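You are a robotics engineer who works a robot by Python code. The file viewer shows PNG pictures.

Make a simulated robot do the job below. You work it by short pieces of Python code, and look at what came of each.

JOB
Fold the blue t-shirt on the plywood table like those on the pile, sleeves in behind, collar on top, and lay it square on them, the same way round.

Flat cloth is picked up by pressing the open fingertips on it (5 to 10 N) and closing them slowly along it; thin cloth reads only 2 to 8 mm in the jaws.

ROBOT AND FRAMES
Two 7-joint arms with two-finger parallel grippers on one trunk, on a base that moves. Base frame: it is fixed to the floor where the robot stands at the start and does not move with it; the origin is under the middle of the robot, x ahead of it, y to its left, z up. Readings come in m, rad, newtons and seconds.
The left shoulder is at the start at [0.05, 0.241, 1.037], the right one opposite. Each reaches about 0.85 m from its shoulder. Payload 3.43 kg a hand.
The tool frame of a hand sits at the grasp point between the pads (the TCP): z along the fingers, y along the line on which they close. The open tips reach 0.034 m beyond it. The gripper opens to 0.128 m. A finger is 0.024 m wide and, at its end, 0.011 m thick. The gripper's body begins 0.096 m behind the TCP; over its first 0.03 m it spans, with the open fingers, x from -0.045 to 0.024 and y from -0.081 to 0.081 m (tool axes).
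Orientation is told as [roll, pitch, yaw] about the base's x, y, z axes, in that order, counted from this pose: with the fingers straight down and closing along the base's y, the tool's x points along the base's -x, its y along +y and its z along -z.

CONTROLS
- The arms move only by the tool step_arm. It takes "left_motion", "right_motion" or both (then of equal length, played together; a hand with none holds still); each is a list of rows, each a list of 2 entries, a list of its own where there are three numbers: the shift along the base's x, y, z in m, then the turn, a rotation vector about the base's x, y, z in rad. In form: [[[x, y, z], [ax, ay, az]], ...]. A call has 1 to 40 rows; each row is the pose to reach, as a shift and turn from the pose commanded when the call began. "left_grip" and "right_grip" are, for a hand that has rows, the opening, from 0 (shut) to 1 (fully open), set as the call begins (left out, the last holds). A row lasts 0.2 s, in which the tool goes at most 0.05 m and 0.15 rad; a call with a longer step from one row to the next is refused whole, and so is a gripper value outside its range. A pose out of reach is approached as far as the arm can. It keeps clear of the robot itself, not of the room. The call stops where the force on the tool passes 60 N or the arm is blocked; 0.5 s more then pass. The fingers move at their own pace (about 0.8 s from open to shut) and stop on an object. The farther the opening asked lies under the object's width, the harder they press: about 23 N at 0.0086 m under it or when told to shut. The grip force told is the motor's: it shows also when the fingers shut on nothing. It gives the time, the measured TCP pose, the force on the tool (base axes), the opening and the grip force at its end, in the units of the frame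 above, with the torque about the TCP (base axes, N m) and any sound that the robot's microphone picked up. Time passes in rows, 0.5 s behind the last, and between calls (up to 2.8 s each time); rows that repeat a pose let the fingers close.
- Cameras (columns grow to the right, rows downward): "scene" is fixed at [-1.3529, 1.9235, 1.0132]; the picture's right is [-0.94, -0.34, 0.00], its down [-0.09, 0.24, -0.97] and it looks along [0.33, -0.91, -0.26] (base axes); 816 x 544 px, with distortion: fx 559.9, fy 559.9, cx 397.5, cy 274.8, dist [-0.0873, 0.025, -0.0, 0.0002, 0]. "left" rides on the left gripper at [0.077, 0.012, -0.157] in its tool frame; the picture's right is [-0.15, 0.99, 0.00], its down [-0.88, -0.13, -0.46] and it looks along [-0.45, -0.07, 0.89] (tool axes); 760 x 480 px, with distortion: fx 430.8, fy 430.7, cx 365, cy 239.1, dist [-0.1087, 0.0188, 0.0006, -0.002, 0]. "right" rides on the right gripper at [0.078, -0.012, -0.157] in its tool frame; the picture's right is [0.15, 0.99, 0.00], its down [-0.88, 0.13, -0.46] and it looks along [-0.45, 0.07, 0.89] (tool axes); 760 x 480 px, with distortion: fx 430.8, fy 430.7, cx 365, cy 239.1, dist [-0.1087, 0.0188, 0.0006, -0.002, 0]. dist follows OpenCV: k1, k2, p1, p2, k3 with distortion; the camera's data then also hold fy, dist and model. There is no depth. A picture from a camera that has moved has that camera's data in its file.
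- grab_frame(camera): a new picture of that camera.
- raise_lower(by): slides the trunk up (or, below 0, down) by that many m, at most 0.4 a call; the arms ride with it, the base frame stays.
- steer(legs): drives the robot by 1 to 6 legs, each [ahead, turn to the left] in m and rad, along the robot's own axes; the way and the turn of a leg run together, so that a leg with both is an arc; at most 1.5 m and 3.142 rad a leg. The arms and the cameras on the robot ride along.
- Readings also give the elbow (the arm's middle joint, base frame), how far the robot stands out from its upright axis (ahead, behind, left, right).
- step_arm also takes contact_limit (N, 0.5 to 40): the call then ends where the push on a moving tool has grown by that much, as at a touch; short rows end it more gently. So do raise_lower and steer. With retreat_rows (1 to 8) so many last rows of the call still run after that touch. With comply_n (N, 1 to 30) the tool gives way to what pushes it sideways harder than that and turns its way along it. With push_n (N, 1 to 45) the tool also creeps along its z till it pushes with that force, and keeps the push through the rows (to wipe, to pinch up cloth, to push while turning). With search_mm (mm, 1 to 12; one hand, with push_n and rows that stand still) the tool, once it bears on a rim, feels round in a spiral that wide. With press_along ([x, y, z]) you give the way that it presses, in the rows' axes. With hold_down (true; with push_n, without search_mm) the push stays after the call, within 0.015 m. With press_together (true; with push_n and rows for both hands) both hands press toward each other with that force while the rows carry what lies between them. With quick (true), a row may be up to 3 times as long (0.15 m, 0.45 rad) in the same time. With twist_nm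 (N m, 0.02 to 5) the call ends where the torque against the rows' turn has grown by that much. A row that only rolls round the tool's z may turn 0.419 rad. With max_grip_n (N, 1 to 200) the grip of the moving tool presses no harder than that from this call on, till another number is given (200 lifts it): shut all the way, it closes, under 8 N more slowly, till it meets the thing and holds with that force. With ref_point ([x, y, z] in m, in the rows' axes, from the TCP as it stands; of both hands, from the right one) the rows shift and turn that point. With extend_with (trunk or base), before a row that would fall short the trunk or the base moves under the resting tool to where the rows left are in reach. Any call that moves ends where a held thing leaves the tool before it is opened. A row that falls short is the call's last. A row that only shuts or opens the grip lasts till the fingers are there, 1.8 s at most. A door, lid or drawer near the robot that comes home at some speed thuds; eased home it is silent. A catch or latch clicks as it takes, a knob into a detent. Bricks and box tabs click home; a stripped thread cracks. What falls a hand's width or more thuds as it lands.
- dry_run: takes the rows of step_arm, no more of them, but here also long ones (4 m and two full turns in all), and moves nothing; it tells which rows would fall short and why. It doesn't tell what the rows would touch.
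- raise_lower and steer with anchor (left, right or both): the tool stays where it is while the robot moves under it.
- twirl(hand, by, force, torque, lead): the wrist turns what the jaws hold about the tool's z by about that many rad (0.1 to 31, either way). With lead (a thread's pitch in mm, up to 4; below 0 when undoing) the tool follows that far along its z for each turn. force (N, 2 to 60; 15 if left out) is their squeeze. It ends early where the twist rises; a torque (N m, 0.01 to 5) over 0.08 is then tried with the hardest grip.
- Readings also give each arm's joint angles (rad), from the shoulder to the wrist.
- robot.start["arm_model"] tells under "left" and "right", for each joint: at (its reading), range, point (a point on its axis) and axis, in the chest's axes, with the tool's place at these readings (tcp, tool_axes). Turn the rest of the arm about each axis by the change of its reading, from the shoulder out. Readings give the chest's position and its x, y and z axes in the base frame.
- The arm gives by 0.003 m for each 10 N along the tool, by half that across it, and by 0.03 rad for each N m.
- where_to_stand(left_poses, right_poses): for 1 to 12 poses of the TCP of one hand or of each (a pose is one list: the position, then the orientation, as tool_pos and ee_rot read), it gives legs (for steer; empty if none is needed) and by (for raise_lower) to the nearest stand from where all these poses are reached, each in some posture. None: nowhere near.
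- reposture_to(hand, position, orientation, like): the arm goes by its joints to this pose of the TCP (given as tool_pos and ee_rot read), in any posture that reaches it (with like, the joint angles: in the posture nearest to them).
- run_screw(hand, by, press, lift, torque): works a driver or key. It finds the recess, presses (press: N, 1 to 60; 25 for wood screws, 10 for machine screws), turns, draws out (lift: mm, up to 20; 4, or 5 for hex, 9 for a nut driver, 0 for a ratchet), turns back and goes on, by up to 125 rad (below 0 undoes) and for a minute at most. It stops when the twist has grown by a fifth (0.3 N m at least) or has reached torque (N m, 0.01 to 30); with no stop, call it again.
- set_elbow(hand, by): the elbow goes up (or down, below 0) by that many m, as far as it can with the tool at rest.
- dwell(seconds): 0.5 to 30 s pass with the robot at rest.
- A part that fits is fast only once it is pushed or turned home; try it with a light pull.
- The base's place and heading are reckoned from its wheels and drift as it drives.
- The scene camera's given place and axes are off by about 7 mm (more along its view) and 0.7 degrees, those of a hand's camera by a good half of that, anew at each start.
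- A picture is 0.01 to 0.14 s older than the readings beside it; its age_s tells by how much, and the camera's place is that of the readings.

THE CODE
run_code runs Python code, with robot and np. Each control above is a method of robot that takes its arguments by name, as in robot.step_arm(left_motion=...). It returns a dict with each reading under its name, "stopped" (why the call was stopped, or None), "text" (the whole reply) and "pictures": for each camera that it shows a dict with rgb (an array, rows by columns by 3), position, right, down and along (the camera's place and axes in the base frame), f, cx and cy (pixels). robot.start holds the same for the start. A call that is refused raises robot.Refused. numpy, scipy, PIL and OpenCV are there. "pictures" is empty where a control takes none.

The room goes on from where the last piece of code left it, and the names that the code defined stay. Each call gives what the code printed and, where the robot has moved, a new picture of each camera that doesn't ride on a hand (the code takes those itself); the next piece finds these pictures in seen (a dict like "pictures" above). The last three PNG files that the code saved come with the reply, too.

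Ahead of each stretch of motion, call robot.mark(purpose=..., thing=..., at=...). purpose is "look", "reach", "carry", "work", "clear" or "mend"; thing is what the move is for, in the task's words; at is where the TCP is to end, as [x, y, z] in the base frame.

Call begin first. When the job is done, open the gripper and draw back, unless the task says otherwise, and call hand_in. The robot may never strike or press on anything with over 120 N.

Request:
begin()

```text
The code runs in /workdir/runs/start0.
t: 0.0
left_tool_pos: [0.2919, 0.0882, 1.0427]
left_ee_rot: [-0.002, -0.002, 0.0]
left_wrist_force: [0.0, 0.0, 0.0]
left_moment: [0.0, 0.0, 0.0]
left_finger_gap: 0.1281
left_grasp_force: 0.1
left_joint angles: [2.332, 0.536, -1.543, 1.955, -0.805, 1.693, -1.663]
left_elbow: [0.2501, 0.382, 1.228]
right_tool_pos: [0.2702, -0.1407, 1.0355]
right_ee_rot: [0.002, 0.0, 0.0]
right_wrist_force: [0.0, 0.0, 0.0]
right_moment: [0.0, 0.0, 0.0]
right_finger_gap: 0.1281
right_grasp_force: 0.1
right_joint angles: [1.904, 0.616, -1.025, 2.105, -0.901, 2.009, -1.421]
right_elbow: [0.295, -0.407, 1.132]
trunk travel left (down, up): [-0.208, 0.193]
robot x, y, heading: [0.0008, 0.0025, 0.0]
stands out: [0.36, 0.28, 0.44, 0.48]
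chest position: [-0.0, 0.0, 1.0366]
chest axes: [[1.0, 0.0, 0.0], [0.0, 1.0, 0.0], [0.0, 0.0, 1.0]]
at 0 s; pictures: scene
```

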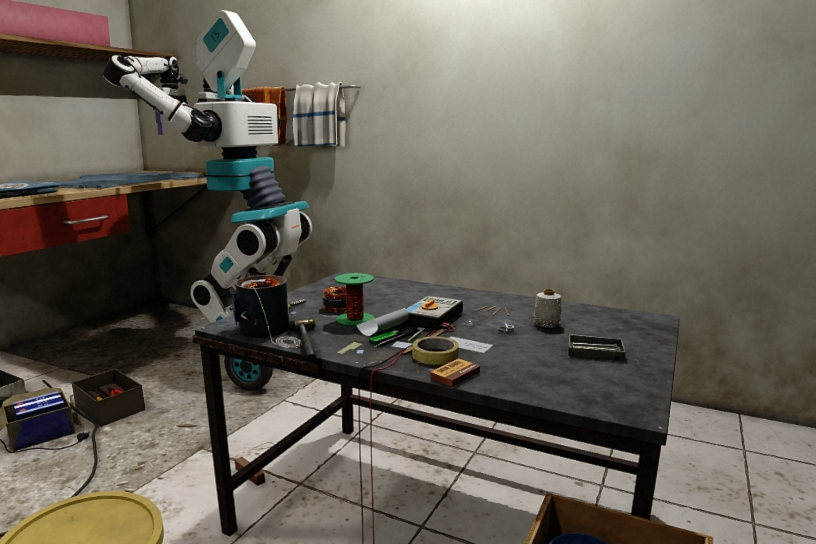

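```python
from PIL import Image
import cv2, json
print(robot.start.keys())
print(robot.start['arm_model'])
def save(p,name,scale=1):
    im=Image.fromarray(np.asarray(p['rgb']).astype(np.uint8))
    if scale!=1: im=im.resize((int(im.width*scale),int(im.height*scale)),Image.LANCZOS)
    im.save(name)
L0=robot.grab_frame(camera='left'); R0=robot.grab_frame(camera='right')
print(L0['text'])
for k,v in L0['pictures']['left'].items():
    if k!='rgb': print(k,v)
save(L0['pictures']['left'],'l.png',1.5); save(R0['pictures']['right'],'r.png',1.5)
s=robot.start['pictures']['scene']['rgb']
Image.fromarray(s[120:280,0:280]).resize((1400,800),Image.LANCZOS).save('s.png')
```

```text
dict_keys(['stopped', 'text', 't', 'left_tool_pos', 'left_ee_rot', 'left_wrist_force', 'left_moment', 'left_finger_gap', 'left_grasp_force', 'left_joint angles', 'left_elbow', 'right_tool_pos', 'right_ee_rot', 'right_wrist_force', 'right_moment', 'right_finger_gap', 'right_grasp_force', 'right_joint angles', 'right_elbow', 'trunk travel left (down, up)', 'robot x, y, heading', 'stands out', 'chest position', 'chest axes', 'pictures', 'arm_model'])
{'left': {'at': [2.33159, 0.53512, -1.54217, 1.95407, -0.80372, 1.69262, -1.66347], 'range': [[-1.15192, 2.96706], [-0.40143, 2.56563], [-2.56563, 2.56563], [0.03491, 2.51327], [-2.86234, 2.86234], [-2.00713, 2.00713], [-3.00197, 3.00197]], 'point': [[0.05, 0.1767, 0.0], [0.05, 0.2411, 0.0], [0.1079, 0.2886, 0.0552], [0.2501, 0.382, 0.1913], [0.273, 0.2902, 0.2169], [0.2916, 0.0886, 0.2421], [0.2917, 0.0885, 0.1871]], 'axis': [[0.0, -1.0, 0.0], [-0.6896, 0.0, 0.7242], [-0.623, -0.5099, -0.5932], [0.6998, -0.0245, -0.7139], [-0.0911, 0.9882, -0.1233], [0.9958, 0.0919, 0.0009], [-0.001, 0.0016, 1.0]], 'slides': [False, False, False, False, False, False, False],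 'tcp': [0.2919, 0.0882, 0.0061], 'tool_axes': [[-1.0, 0.0007, -0.001], [0.0007, 1.0, -0.0016], [0.001, -0.0016, -1.0]]}, 'right': {'at': [1.90433, 0.6168, -1.02468, 2.10452, -0.90076, 2.0094, -1.42], 'range': [[-1.15192, 2.96706], [-0.40143, 2.56563], [-2.56563, 2.56563], [0.03491, 2.51327], [-2.86234, 2.86234], [-2.00713, 2.00713], [-3.00197, 3.00197]], 'point': [[0.05, -0.1768, 0.0], [0.05, -0.2412, 0.0], [0.1217, -0.295, 0.0248], [0.2949, -0.4065, 0.0958], [0.2981, -0.3235, 0.148], [0.2702, -0.1411, 0.2349], [0.2702, -0.141, 0.1799]], 'axis': [[0.0, -1.0, 0.0], [0.3274, 0.0, -0.9449], [0.7708, -0.5784, 0.2671], [-0.5637, -0.4237, 0.7091], [-0.1365, 0.8944, 0.4259], [-0.9886, -0.1508, -0.0001], [-0.0001, 0.0013, -1.0]], 'slides': [False, False, False, False, False, False, False], 'tcp': [0.2702, -0.1408, -0.0011], 'tool_axes': [[-1.0, -0.0006, 0.0001], [-0.0006, 1.0, 0.0013], [-0.0001, 0.0013, -1.0]]}}
taken
position [0.2142 0.0998 1.1991]
right [ 0.1469  0.9891 -0.0012]
down [ 0.8798 -0.13    0.4573]
along [ 0.4522 -0.0682 -0.8894]
f 430.8
cx 365.0
cy 239.1
fy 430.7
dist [-0.1087  0.0188  0.0006 -0.002   0.    ]
model radial
age_s 0.033
at 0 s; pictures: l.png, r.png, s.png
```

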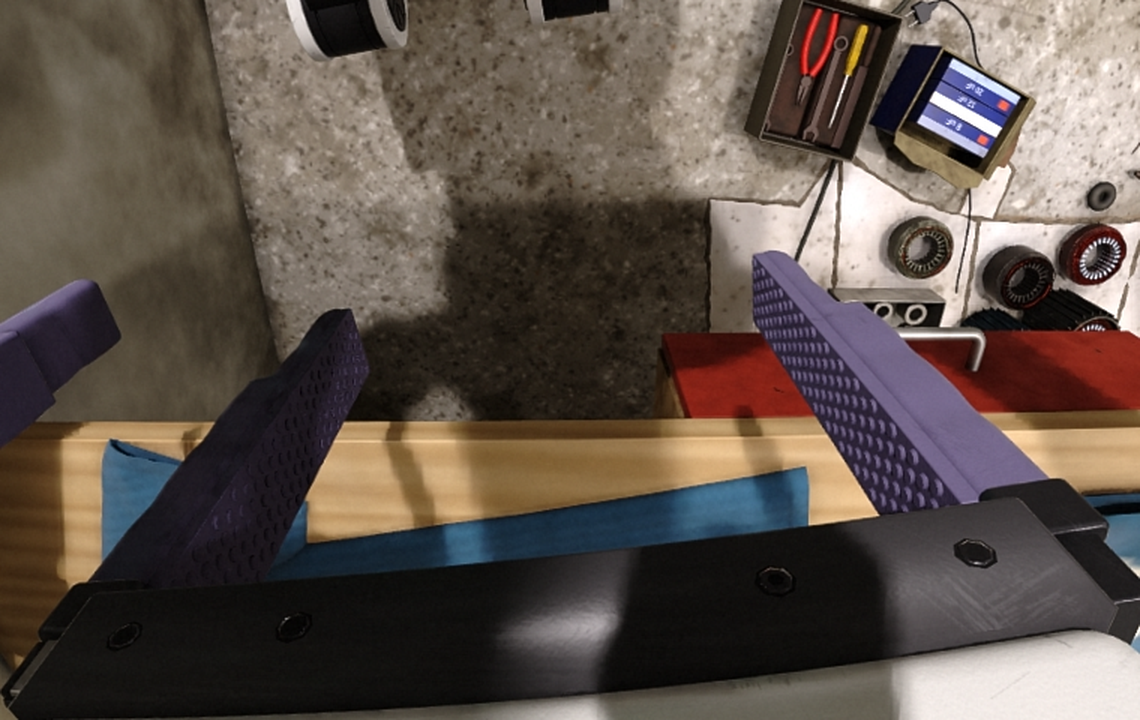

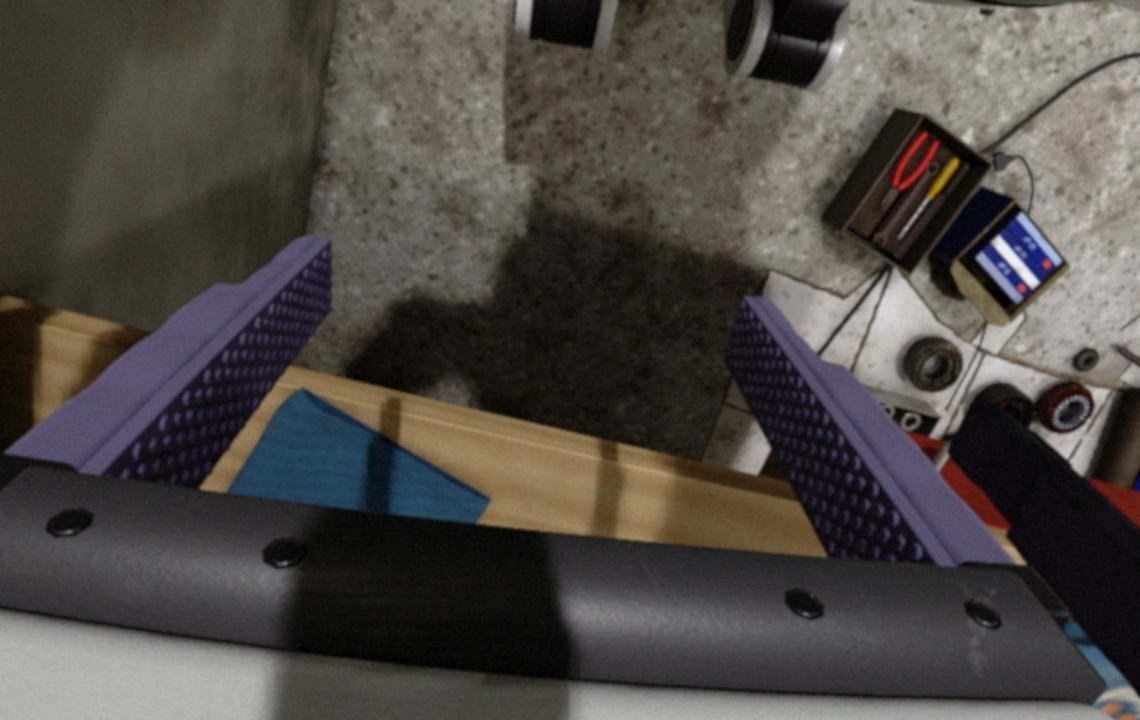

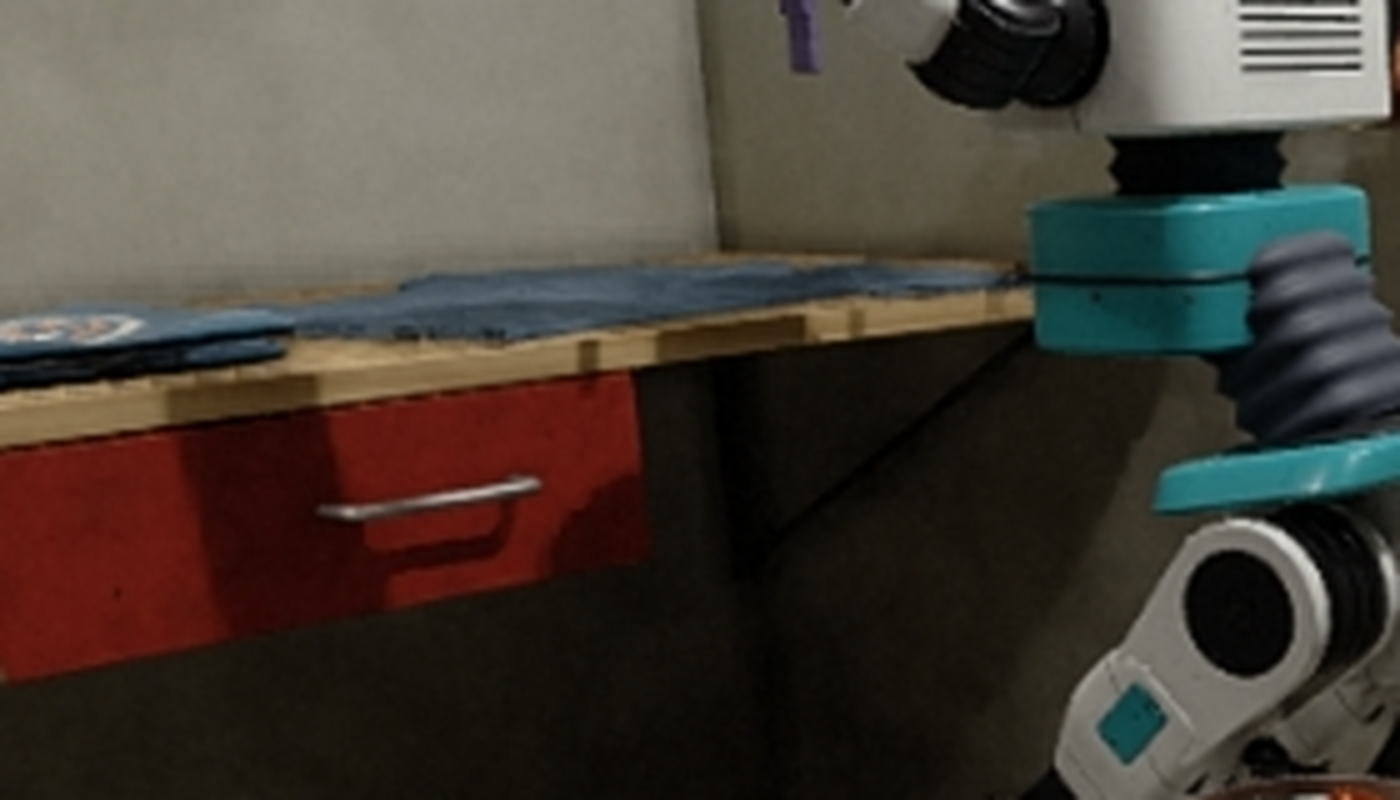

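```python
def KD(p):
    K=np.array([[p['f'],0,p['cx']],[0,p.get('fy',p['f']),p['cy']],[0,0,1.]]); return K,np.array(p.get('dist',[0]*5),float)
def Rm(p):
    R=np.array([p['right'],p['down'],p['along']],float).T
    U,_,Vt=np.linalg.svd(R); return U@Vt
def ray(p,uv):
    K,D=KD(p); n=cv2.undistortPointsIter(np.array(uv,float).reshape(-1,1,2),K,D,None,None,(3,50,1e-9)).reshape(-1,2)
    d=np.c_[n,np.ones(len(n))]@Rm(p).T
    return np.array(p['position'],float), d/np.linalg.norm(d,axis=1,keepdims=True)
def onz(p,uv,z):
    o,d=ray(p,uv); return o+d*((z-o[2])/d[:,2])[:,None]
def proj(p,P):
    K,D=KD(p); Q=(np.array(P,float).reshape(-1,3)-np.array(p['position']))@Rm(p)
    uv,_=cv2.projectPoints(Q,np.zeros(3),np.zeros(3),K,D); return uv.reshape(-1,2)
def tri(*obs):
    A=np.zeros((3,3));b=np.zeros(3);rs=[]
    for p,uv in obs:
        o,d=ray(p,uv);d=d[0];M=np.eye(3)-np.outer(d,d);A+=M;b+=M@o;rs.append((o,M))
    X=np.linalg.solve(A,b); return X,[round(float(np.linalg.norm(M@(X-o))),4) for o,M in rs]
np.set_printoptions(precision=4,suppress=True)
l0=L0['pictures']['left'];r0=R0['pictures']['right'];s0=robot.start['pictures']['scene']
print({k:v for k,v in s0.items() if k!='rgb'})
print('sleeve',tri((l0,[110/1.5,440/1.5]),(r0,[303/1.5,390/1.5])))
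print('sleeve2',tri((l0,[307/1.5,503/1.5]),(r0,[490/1.5,498/1.5])))
print('hem',tri((l0,[806/1.5,467/1.5]),(s0,[530/5,120+338/5])))
print('drawer',tri((l0,[662/1.5,334/1.5]),(s0,[650/5,120+560/5])))
for z in (0.76,0.78,0.8):
  print(z, onz(l0,[[0,422/1.5],[600/1.5,420/1.5],[1100/1.5,412/1.5]],z), onz(s0,[[0,120+402/5],[200,120+293/5],[720/5,120+253/5],[400/5,120+288/5],[290/5,120+320/5],[0,120+310/5]],z))
Image.fromarray(s0['rgb'][0:220,0:300]).resize((1500,1100),Image.LANCZOS).save('s.png')
```

```text
{'position': array([-1.3529,  1.9235,  1.0132]), 'right': array([-0.9409, -0.3388,  0.    ]), 'down': array([-0.0882,  0.245 , -0.9655]), 'along': array([ 0.3271, -0.9084, -0.2604]), 'f': 559.9, 'cx': 397.5, 'cy': 274.8, 'fy': 559.9, 'dist': array([-0.0873,  0.025 , -0.    ,  0.0002,  0.    ]), 'model': 'radial', 'age_s': 0.084}
sleeve (array([ 0.449 , -0.2963,  0.7844]), [0.0021, 0.0021])
sleeve2 (array([ 0.5292, -0.1495,  0.7854]), [0.0003, 0.0003])
hem (array([0.523 , 0.2408, 0.7926]), [0.0215, 0.0215])
drawer (array([0.4979, 0.1646, 0.5905]), [0.0166, 0.0166])
0.76 [[ 0.4289 -0.4156  0.76  ]
 [ 0.4986  0.0998  0.76  ]
 [ 0.5598  0.5374  0.76  ]] [[ 0.722   0.5397  0.76  ]
 [ 0.5101 -0.3541  0.76  ]
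 [ 1.2093 -0.703   0.76  ]
 [ 1.2238 -0.2539  0.76  ]
 [ 1.041   0.0295  0.76  ]
 [ 1.471   0.0241  0.76  ]]
0.78 [[ 0.4191 -0.3921  0.78  ]
 [ 0.4856  0.0998  0.78  ]
 [ 0.5441  0.5174  0.78  ]] [[ 0.5581  0.649   0.78  ]
 [ 0.3629 -0.1742  0.78  ]
 [ 1.0069 -0.4956  0.78  ]
 [ 1.0203 -0.0819  0.78  ]
 [ 0.8519  0.1791  0.78  ]
 [ 1.248   0.1742  0.78  ]]
0.8 [[ 0.4093 -0.3686  0.8   ]
 [ 0.4727  0.0998  0.8   ]
 [ 0.5283  0.4975  0.8   ]] [[ 0.3943  0.7583  0.8   ]
 [ 0.2158  0.0057  0.8   ]
 [ 0.8045 -0.2881  0.8   ]
 [ 0.8168  0.0901  0.8   ]
 [ 0.6628  0.3287  0.8   ]
 [ 1.0249  0.3242  0.8   ]]
at 0 s; pictures: s.png
```

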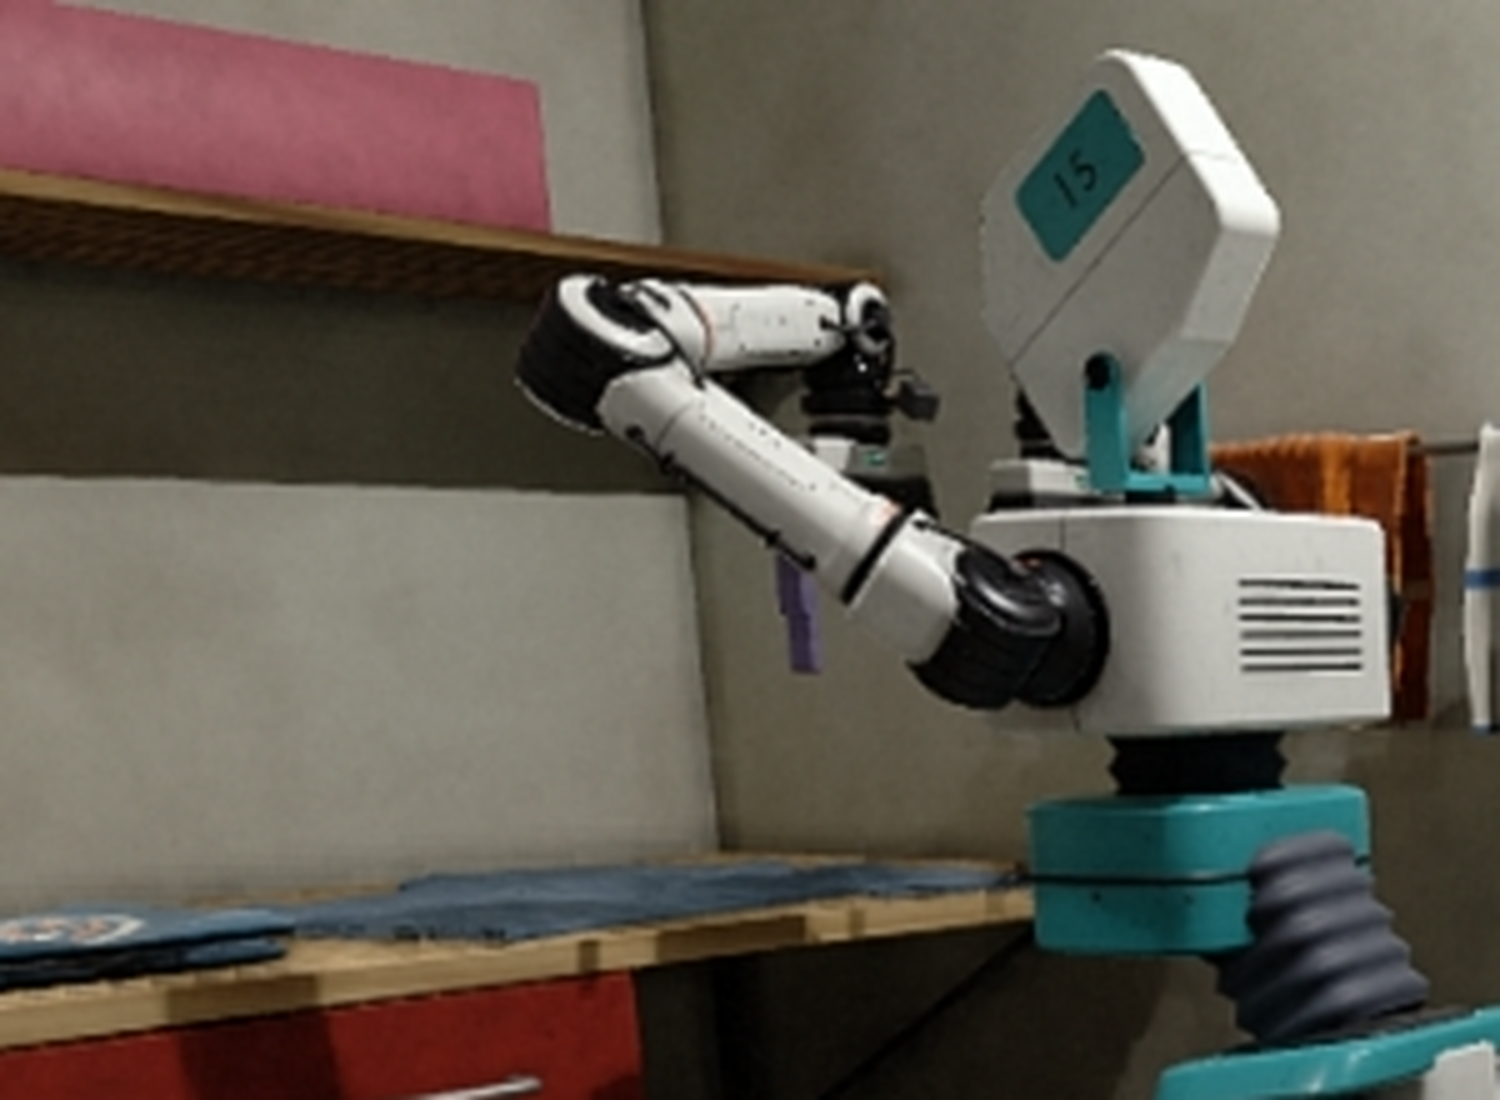

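```python
from scipy.spatial.transform import Rotation as Rot, Slerp
R00=np.diag([-1.,1,-1])
last=robot.start
def E(r,p,y): return Rot.from_euler('xyz',[r,p,y])
def pose(h,res=None):
    res=res or last
    return np.array(res[h+'_tool_pos'],float), Rot.from_euler('xyz',res[h+'_ee_rot'])
def brief(r):
    print('t',r['t'],'stopped',r['stopped'])
    for h in('left','right'):
        print(' ',h,np.array(r[h+'_tool_pos']),np.array(r[h+'_ee_rot']),'F',r[h+'_wrist_force'],'gap',r[h+'_finger_gap'],'gf',r[h+'_grasp_force'],'elb',r[h+'_elbow'])
    extra=[l for l in r['text'].split('\n') if not l.startswith(('left_','right_','t:','chest axes'))]
    print('  ',' | '.join(extra))
def ease(n):
    t=np.arange(1,n+1)/n
    return 0.5*t+0.5*(3*t**2-2*t**3)
def rows_abs(h,Ps,Rs,start=None):
    p0,r0=start or pose(h)
    return [[list(map(float,np.array(p)-p0)),list(map(float,(r*r0.inv()).as_rotvec()))] for p,r in zip(Ps,Rs)]
def line(h,p,r,n,start=None):
    p0,r0=start or pose(h); s=ease(n); rv=(r*r0.inv()).as_rotvec()
    return [p0+(np.array(p)-p0)*k for k in s],[Rot.from_rotvec(rv*k)*r0 for k in s]
def nrows(h,p,r,v=0.04,w=0.12):
    p0,r0=pose(h)
    return max(2,int(np.ceil(1.25*max(np.linalg.norm(np.array(p)-p0)/v,(r*r0.inv()).magnitude()/w))))
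def go(L=None,R=None,v=0.04,dry=False,**kw):
    global last
    T={h:t for h,t in(('left',L),('right',R)) if t is not None}
    n=max(nrows(h,*t,v=v) for h,t in T.items())
    a={h+'_motion':rows_abs(h,*line(h,*t,n)) for h,t in T.items()}
    if dry:
        r=robot.dry_run(**a); print(r['text']); return r
    last=robot.step_arm(**a,**kw); brief(last); return last
def grab(c): return robot.grab_frame(camera=c)['pictures'][c]
TL=([0.52,0.22,1.16],E(0,-0.26,-0.0)); TR=([0.47,-0.14,1.16],E(0,-0.26,-0.0))
go(TL,TR,dry=True)
```

```text
every row is in reach
at 0 s; pictures: scene
```

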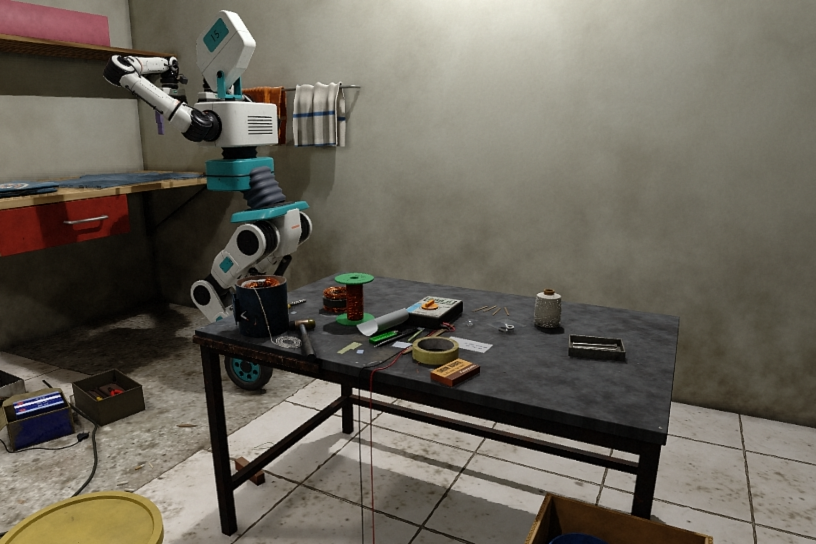

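```python
TL=([0.52,0.36,1.16],E(0,-0.26,-0.0)); TR=([0.48,-0.10,1.16],E(0,-0.26,-0.0))
robot.mark(purpose='look',thing='blue t-shirt and the pile',at=TR[0])
go(TL,TR)
l1=grab('left');r1=grab('right')
save(l1,'l.png',1.6);save(r1,'r.png',1.6)
```

```text
t 1.9 stopped stopped in row 4 (right hand): the arm was blocked (forearm on something outside); the commanded pose is now the measured one
  left [0.3169 0.1181 1.0558] [-0.007 -0.028 -0.002] F [0.9, 2.3, 1.3] gap 0.1281 gf 0.1 elb [0.244, 0.404, 1.218]
  right [ 0.2936 -0.1358  1.0463] [ 0.    -0.009  0.   ] F [0.3, 0.0, -0.1] gap 0.1281 gf 0.1 elb [0.293, -0.403, 1.145]
   left joints allow a turn about the tool's z of: [1.396, -5.236] | right joints allow a turn about the tool's z of: [5.061, -1.396] | the right forearm leant on something, up to 54 N | trunk travel left (down, up): [-0.209, 0.192] | robot x, y, heading: [0.0008, 0.0024, 0.0] | stands out: [0.36, 0.28, 0.46, 0.47] | chest position: [0.0, -0.0001, 1.0374] | hardest press of base, trunk or arm so far: 37 N | stops so far: 1 | stopped in row 4 (right hand): the arm was blocked (forearm on something outside); the commanded pose is now the measured one
at 4 s; hardest press of base, trunk or arm so far: 37 N; pictures: scene, l.png, r.png
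```

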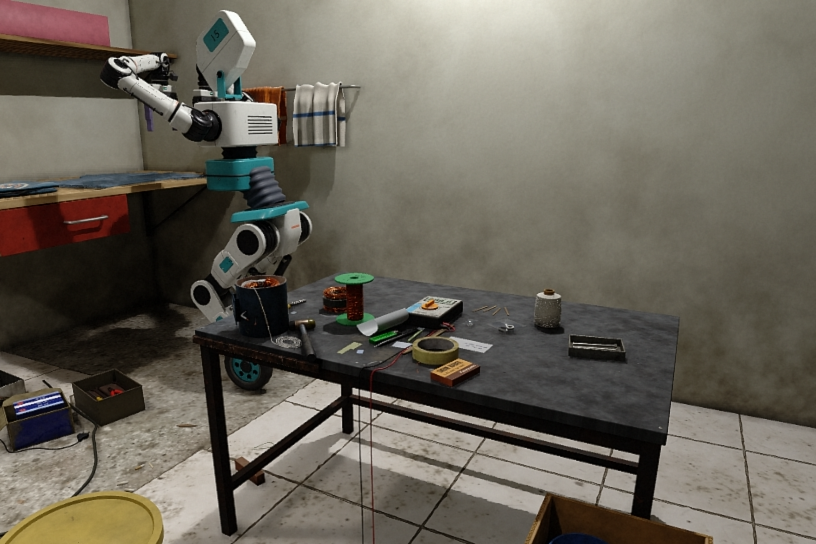

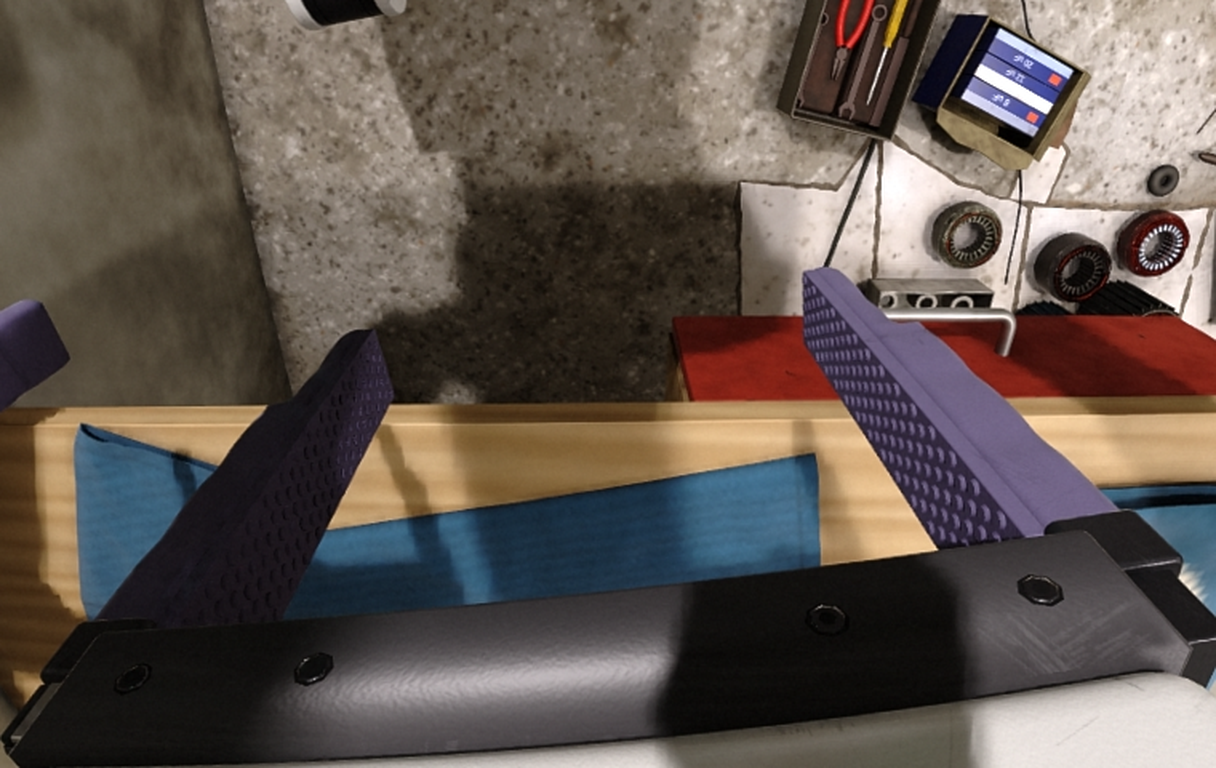

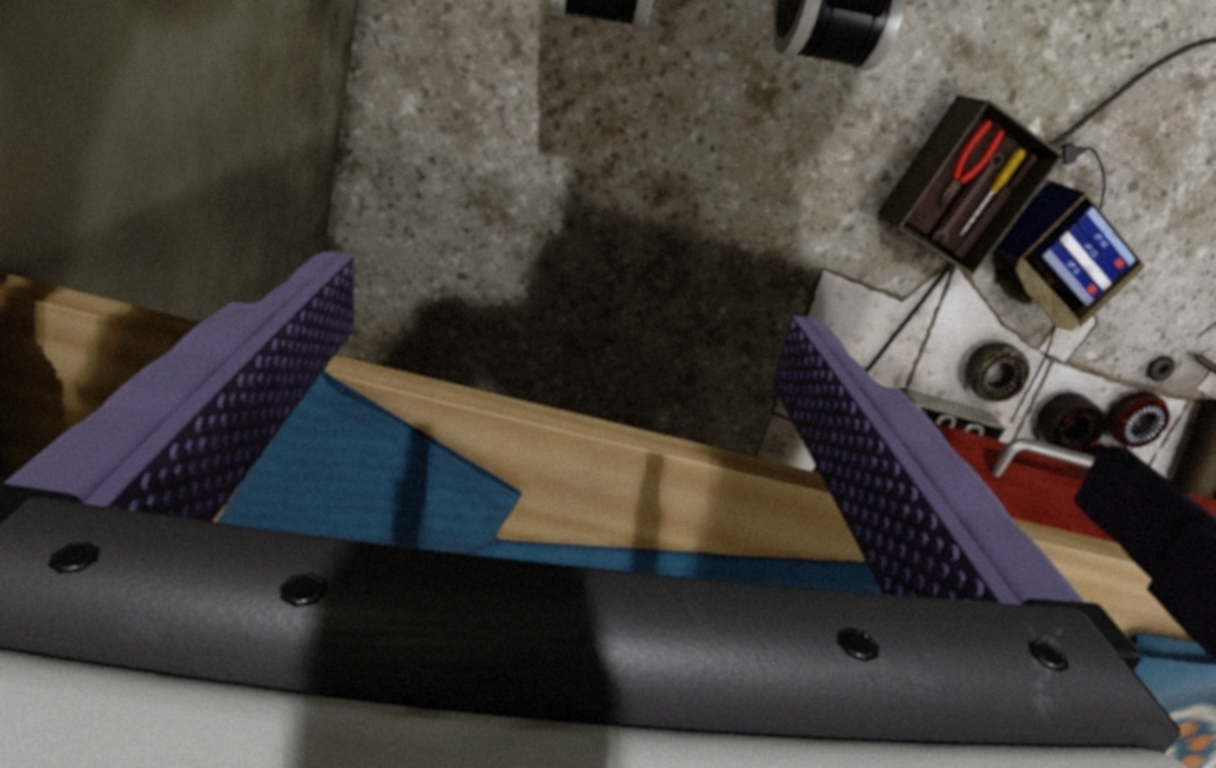

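```python
print('wall/floor R', onz(r0,[[335/1.5,20/1.5],[310/1.5,220/1.5]],0))
print('wall/floor L', onz(l0,[[208/1.5,10/1.5],[240/1.5,230/1.5],[280/1.5,400/1.5]],0))
print('wall/floor scene', onz(s0,[[680,402],[816,424],[160,300]],0))
s1=seen['scene']
W=onz(s0,[[680,402],[816,424]],0)
Image.fromarray(np.vstack([s0['rgb'][40:160,180:380],s1['rgb'][40:160,180:380]])).resize((1200,1440),Image.LANCZOS).save('s.png')
A=np.vstack([onz(r0,[[335/1.5,20/1.5],[310/1.5,220/1.5]],0),onz(l0,[[208/1.5,10/1.5],[240/1.5,230/1.5],[280/1.5,400/1.5]],0)])
k=np.polyfit(A[:,0],A[:,1],1);print(k)
def onwall(p,uv,off=0):
    o,d=ray(p,uv); n=np.array([-k[0],1,0]); t=((k[1]+off)-o@n)/(d@n); return o+d*t[:,None]
for off in(0,0.05,0.1): print(off,onwall(s0,[[360,86],[338,85],[240,88],[178,56],[132,48],[144,171]],off))
print(proj(s0,[[0.293,-0.403,1.145]]))
```

```text
wall/floor R [[ 0.2135 -0.5106  0.    ]
 [ 0.5703 -0.5511  0.    ]]
wall/floor L [[ 0.0732 -0.468   0.    ]
 [ 0.4585 -0.5409  0.    ]
 [ 0.8389 -0.5883  0.    ]]
wall/floor scene [[-1.7295 -0.2193  0.    ]
 [-2.186  -0.1876  0.    ]
 [ 1.071  -0.5757  0.    ]]
[-0.1477 -0.4681]
0 [[-0.3357 -0.4186  1.1788]
 [-0.2217 -0.4354  1.1872]
 [ 0.358  -0.521   1.1965]
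 [ 0.7821 -0.5836  1.3787]
 [ 1.1481 -0.6377  1.4488]
 [ 1.1454 -0.6373  0.764 ]]
0.05 [[-0.3589 -0.3652  1.1751]
 [-0.2475 -0.3816  1.1832]
 [ 0.3189 -0.4652  1.1923]
 [ 0.7334 -0.5264  1.3704]
 [ 1.091  -0.5793  1.4388]
 [ 1.0884 -0.5789  0.7697]]
0.1 [[-0.3821 -0.3117  1.1713]
 [-0.2733 -0.3278  1.1792]
 [ 0.2799 -0.4095  1.1881]
 [ 0.6847 -0.4693  1.362 ]
 [ 1.034  -0.5208  1.4289]
 [ 1.0314 -0.5205  0.7754]]
[[237.4119  97.4142]]
at 4 s; hardest press of base, trunk or arm so far: 37 N; pictures: s.png
```

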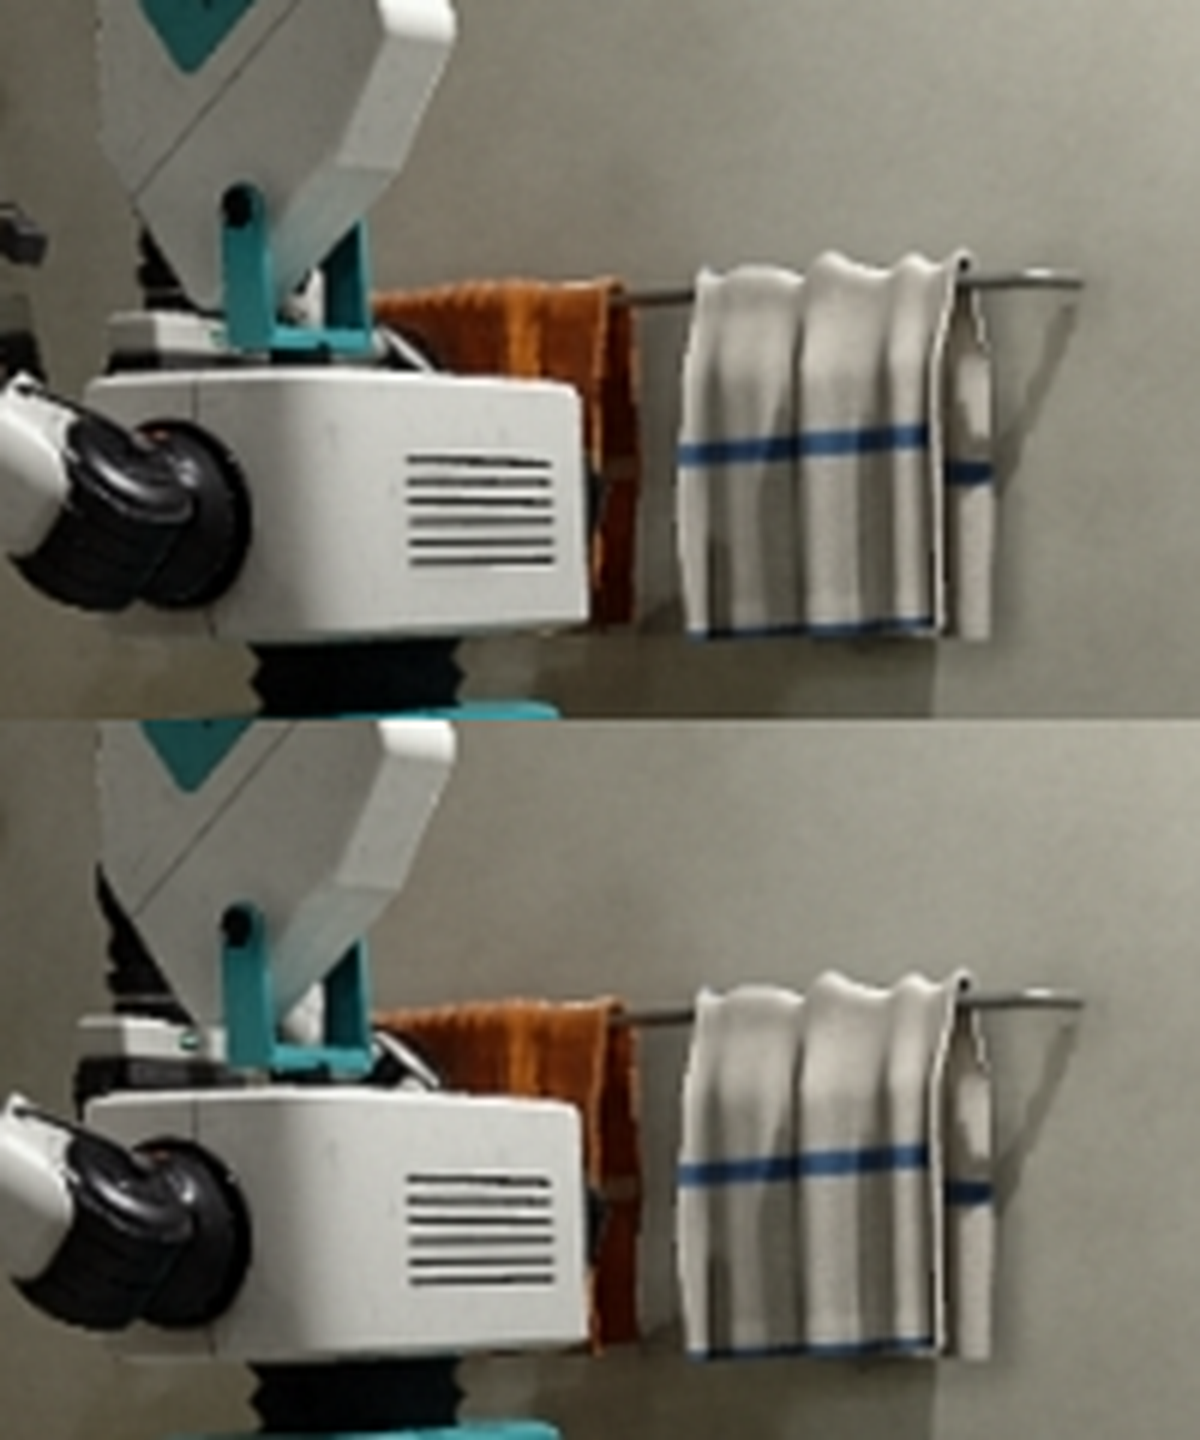

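```python
TL=([0.50,0.36,1.16],E(0,-0.33,0.10))
r=go(TL,None,dry=True); print({k:v for k,v in r.items() if k not in('pictures','text')})
robot.mark(purpose='look',thing='the pile and the blue t-shirt',at=TL[0])
go(TL,None)
l2=grab('left')
save(l2,'l.png',1.8)
```

```text
every row is in reach
{'stopped': None, 'every row is in reach': ''}
t 6.4 stopped None
  left [0.4995 0.3604 1.1601] [-0.004 -0.326  0.098] F [0.3, 0.3, 0.1] gap 0.1281 gf 0.0 elb [0.198, 0.452, 1.211]
  right [ 0.2936 -0.1357  1.0464] [-0.002 -0.009  0.002] F [1.6, -1.6, -0.9] gap 0.1281 gf 0.1 elb [0.293, -0.402, 1.145]
   left joints allow a turn about the tool's z of: [0.349, -5.76] | trunk travel left (down, up): [-0.209, 0.192] | robot x, y, heading: [0.0008, 0.0025, 0.0] | stands out: [0.53, 0.28, 0.52, 0.47] | chest position: [0.0001, -0.0001, 1.0373] | hardest press of base, trunk or arm so far: 37 N | stops so far: 1
at 7 s; hardest press of base, trunk or arm so far: 37 N; pictures: scene, l.png
```

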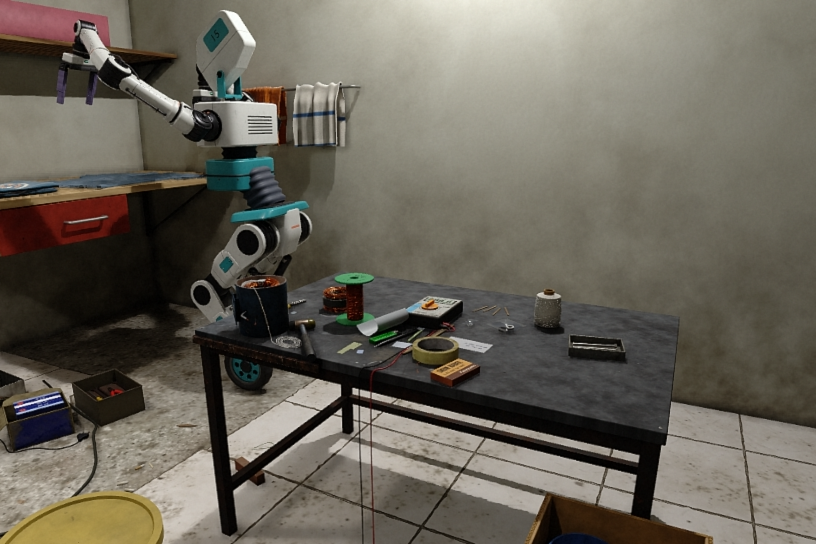

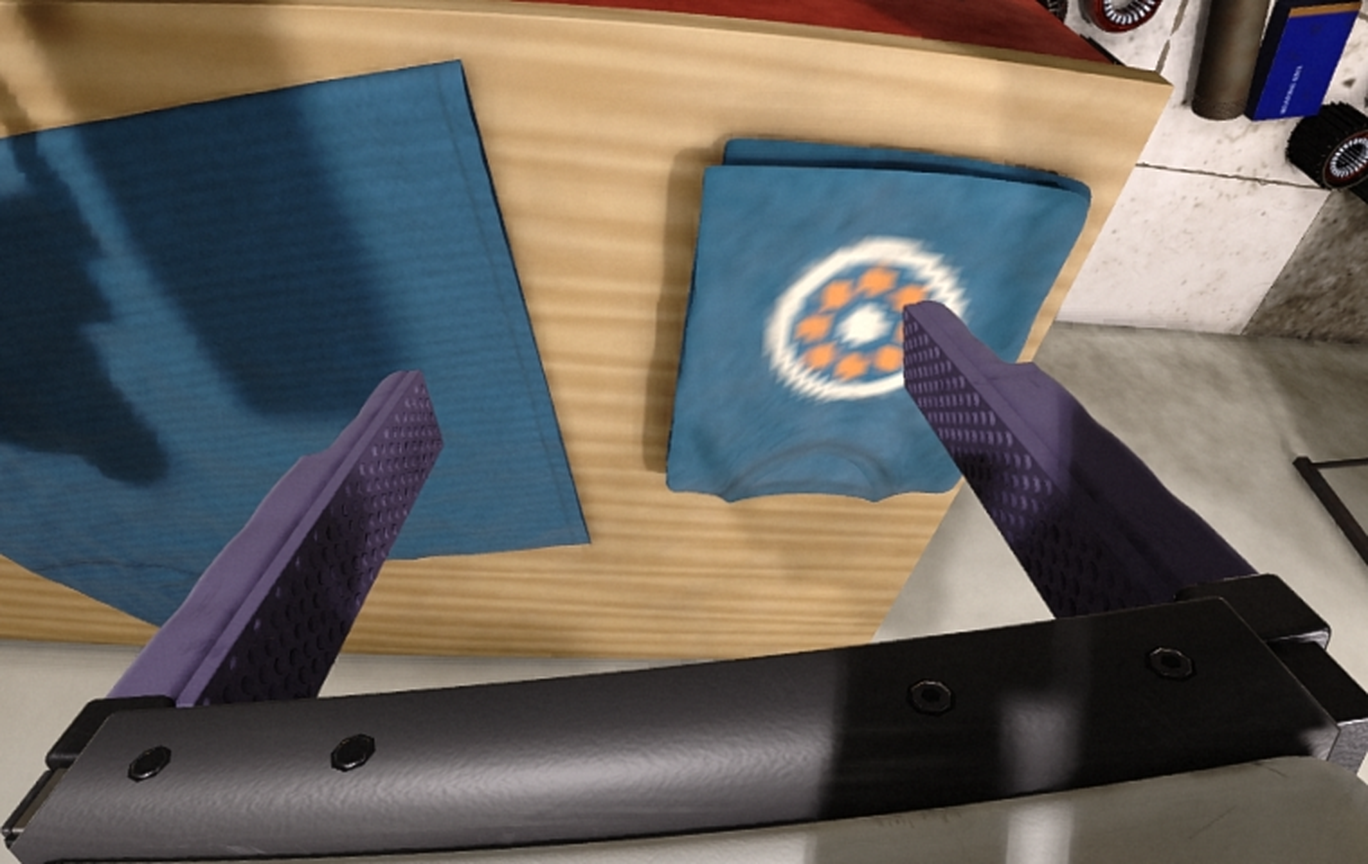

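```python
from PIL import ImageDraw
def ortho(p,z,x0=0.4,x1=1.3,y0=-0.55,y1=0.8,s=1000,grid=True,name=None,pts=None):
    # picture: up = +x, left = +y
    H=int((x1-x0)*s);W=int((y1-y0)*s)
    X,Y=np.meshgrid(x1-(np.arange(H)+.5)/s,y1-(np.arange(W)+.5)/s,indexing='ij')
    P=np.stack([X,Y,np.full_like(X,z)],-1).reshape(-1,3)
    Q=(P-np.array(p['position']))@Rm(p);K,D=KD(p)
    a=Q[:,0]/Q[:,2];b=Q[:,1]/Q[:,2];r2=a*a+b*b;g=1+D[0]*r2+D[1]*r2*r2
    u=K[0,0]*(a*g+2*D[2]*a*b+D[3]*(r2+2*a*a))+K[0,2];v=K[1,1]*(b*g+D[2]*(r2+2*b*b)+2*D[3]*a*b)+K[1,2]
    u[Q[:,2]<0.01]=-9
    im=cv2.remap(np.asarray(p['rgb']),u.reshape(H,W).astype('f4'),v.reshape(H,W).astype('f4'),cv2.INTER_CUBIC)
    I=Image.fromarray(im);d=ImageDraw.Draw(I,'RGBA')
    if grid:
        for x in np.arange(np.ceil(x0*10)/10,x1,0.1):
            d.line([(0,(x1-x)*s),(W,(x1-x)*s)],fill=(255,255,255,70));d.text((2,(x1-x)*s),'%.1f'%x,fill=(255,255,0,255))
        for y in np.arange(np.ceil(y0*10)/10,y1,0.1):
            d.line([((y1-y)*s,0),((y1-y)*s,H)],fill=(255,255,255,70));d.text(((y1-y)*s+2,2),'%.1f'%y,fill=(255,255,0,255))
    if pts is not None:
        for q in pts:
            c=((y1-q[1])*s,(x1-q[0])*s);d.ellipse([c[0]-3,c[1]-3,c[0]+3,c[1]+3],fill=(255,0,0,255))
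    if name: I.save(name)
    return I
print('hem',tri((l0,[806/1.5,467/1.5]),(l2,[461/1.8,60/1.8])), tri((l1,[816/1.6,454/1.6]),(l2,[461/1.8,60/1.8])))
ortho(l2,0.783,name='o.png')
print(onz(l2,np.array([[461,60],[590,543],[1170,84],[875,638],[0,0],[300,655],[700,660]])/1.8,0.783))
for z in(0.8,0.82): print(onz(l2,np.array([[705,167],[1090,190],[667,487],[955,490],[728,501],[877,501],[727,140],[865,325]])/1.8,z))
Image.fromarray(l2['rgb'][60:300,340:630]).resize((1450,1200),Image.LANCZOS).save('l.png')
```

```text
hem (array([0.5417, 0.2558, 0.7975]), [0.0006, 0.0006]) (array([0.5412, 0.2561, 0.7991]), [0.0006, 0.0006])
[[ 0.5461  0.2531  0.783 ]
 [ 1.0583  0.2823  0.783 ]
 [ 0.5785  0.73    0.783 ]
 [ 1.3158  0.6384  0.783 ]
 [ 0.4791 -0.0202  0.783 ]
 [ 1.2716 -0.1238  0.783 ]
 [ 1.3416  0.4021  0.783 ]]
[[0.6217 0.4044 0.8   ]
 [0.6504 0.6857 0.8   ]
 [0.9518 0.3682 0.8   ]
 [0.9864 0.6618 0.8   ]
 [0.9794 0.4282 0.8   ]
 [0.9955 0.5817 0.8   ]
 [0.6032 0.4189 0.8   ]
 [0.7656 0.534  0.8   ]]
[[0.6115 0.4025 0.82  ]
 [0.6389 0.6722 0.82  ]
 [0.9279 0.3679 0.82  ]
 [0.9611 0.6492 0.82  ]
 [0.9543 0.4254 0.82  ]
 [0.9698 0.5725 0.82  ]
 [0.5937 0.4165 0.82  ]
 [0.7494 0.5267 0.82  ]]
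at 7 s; hardest press of base, trunk or arm so far: 37 N; pictures: o.png, l.png
```

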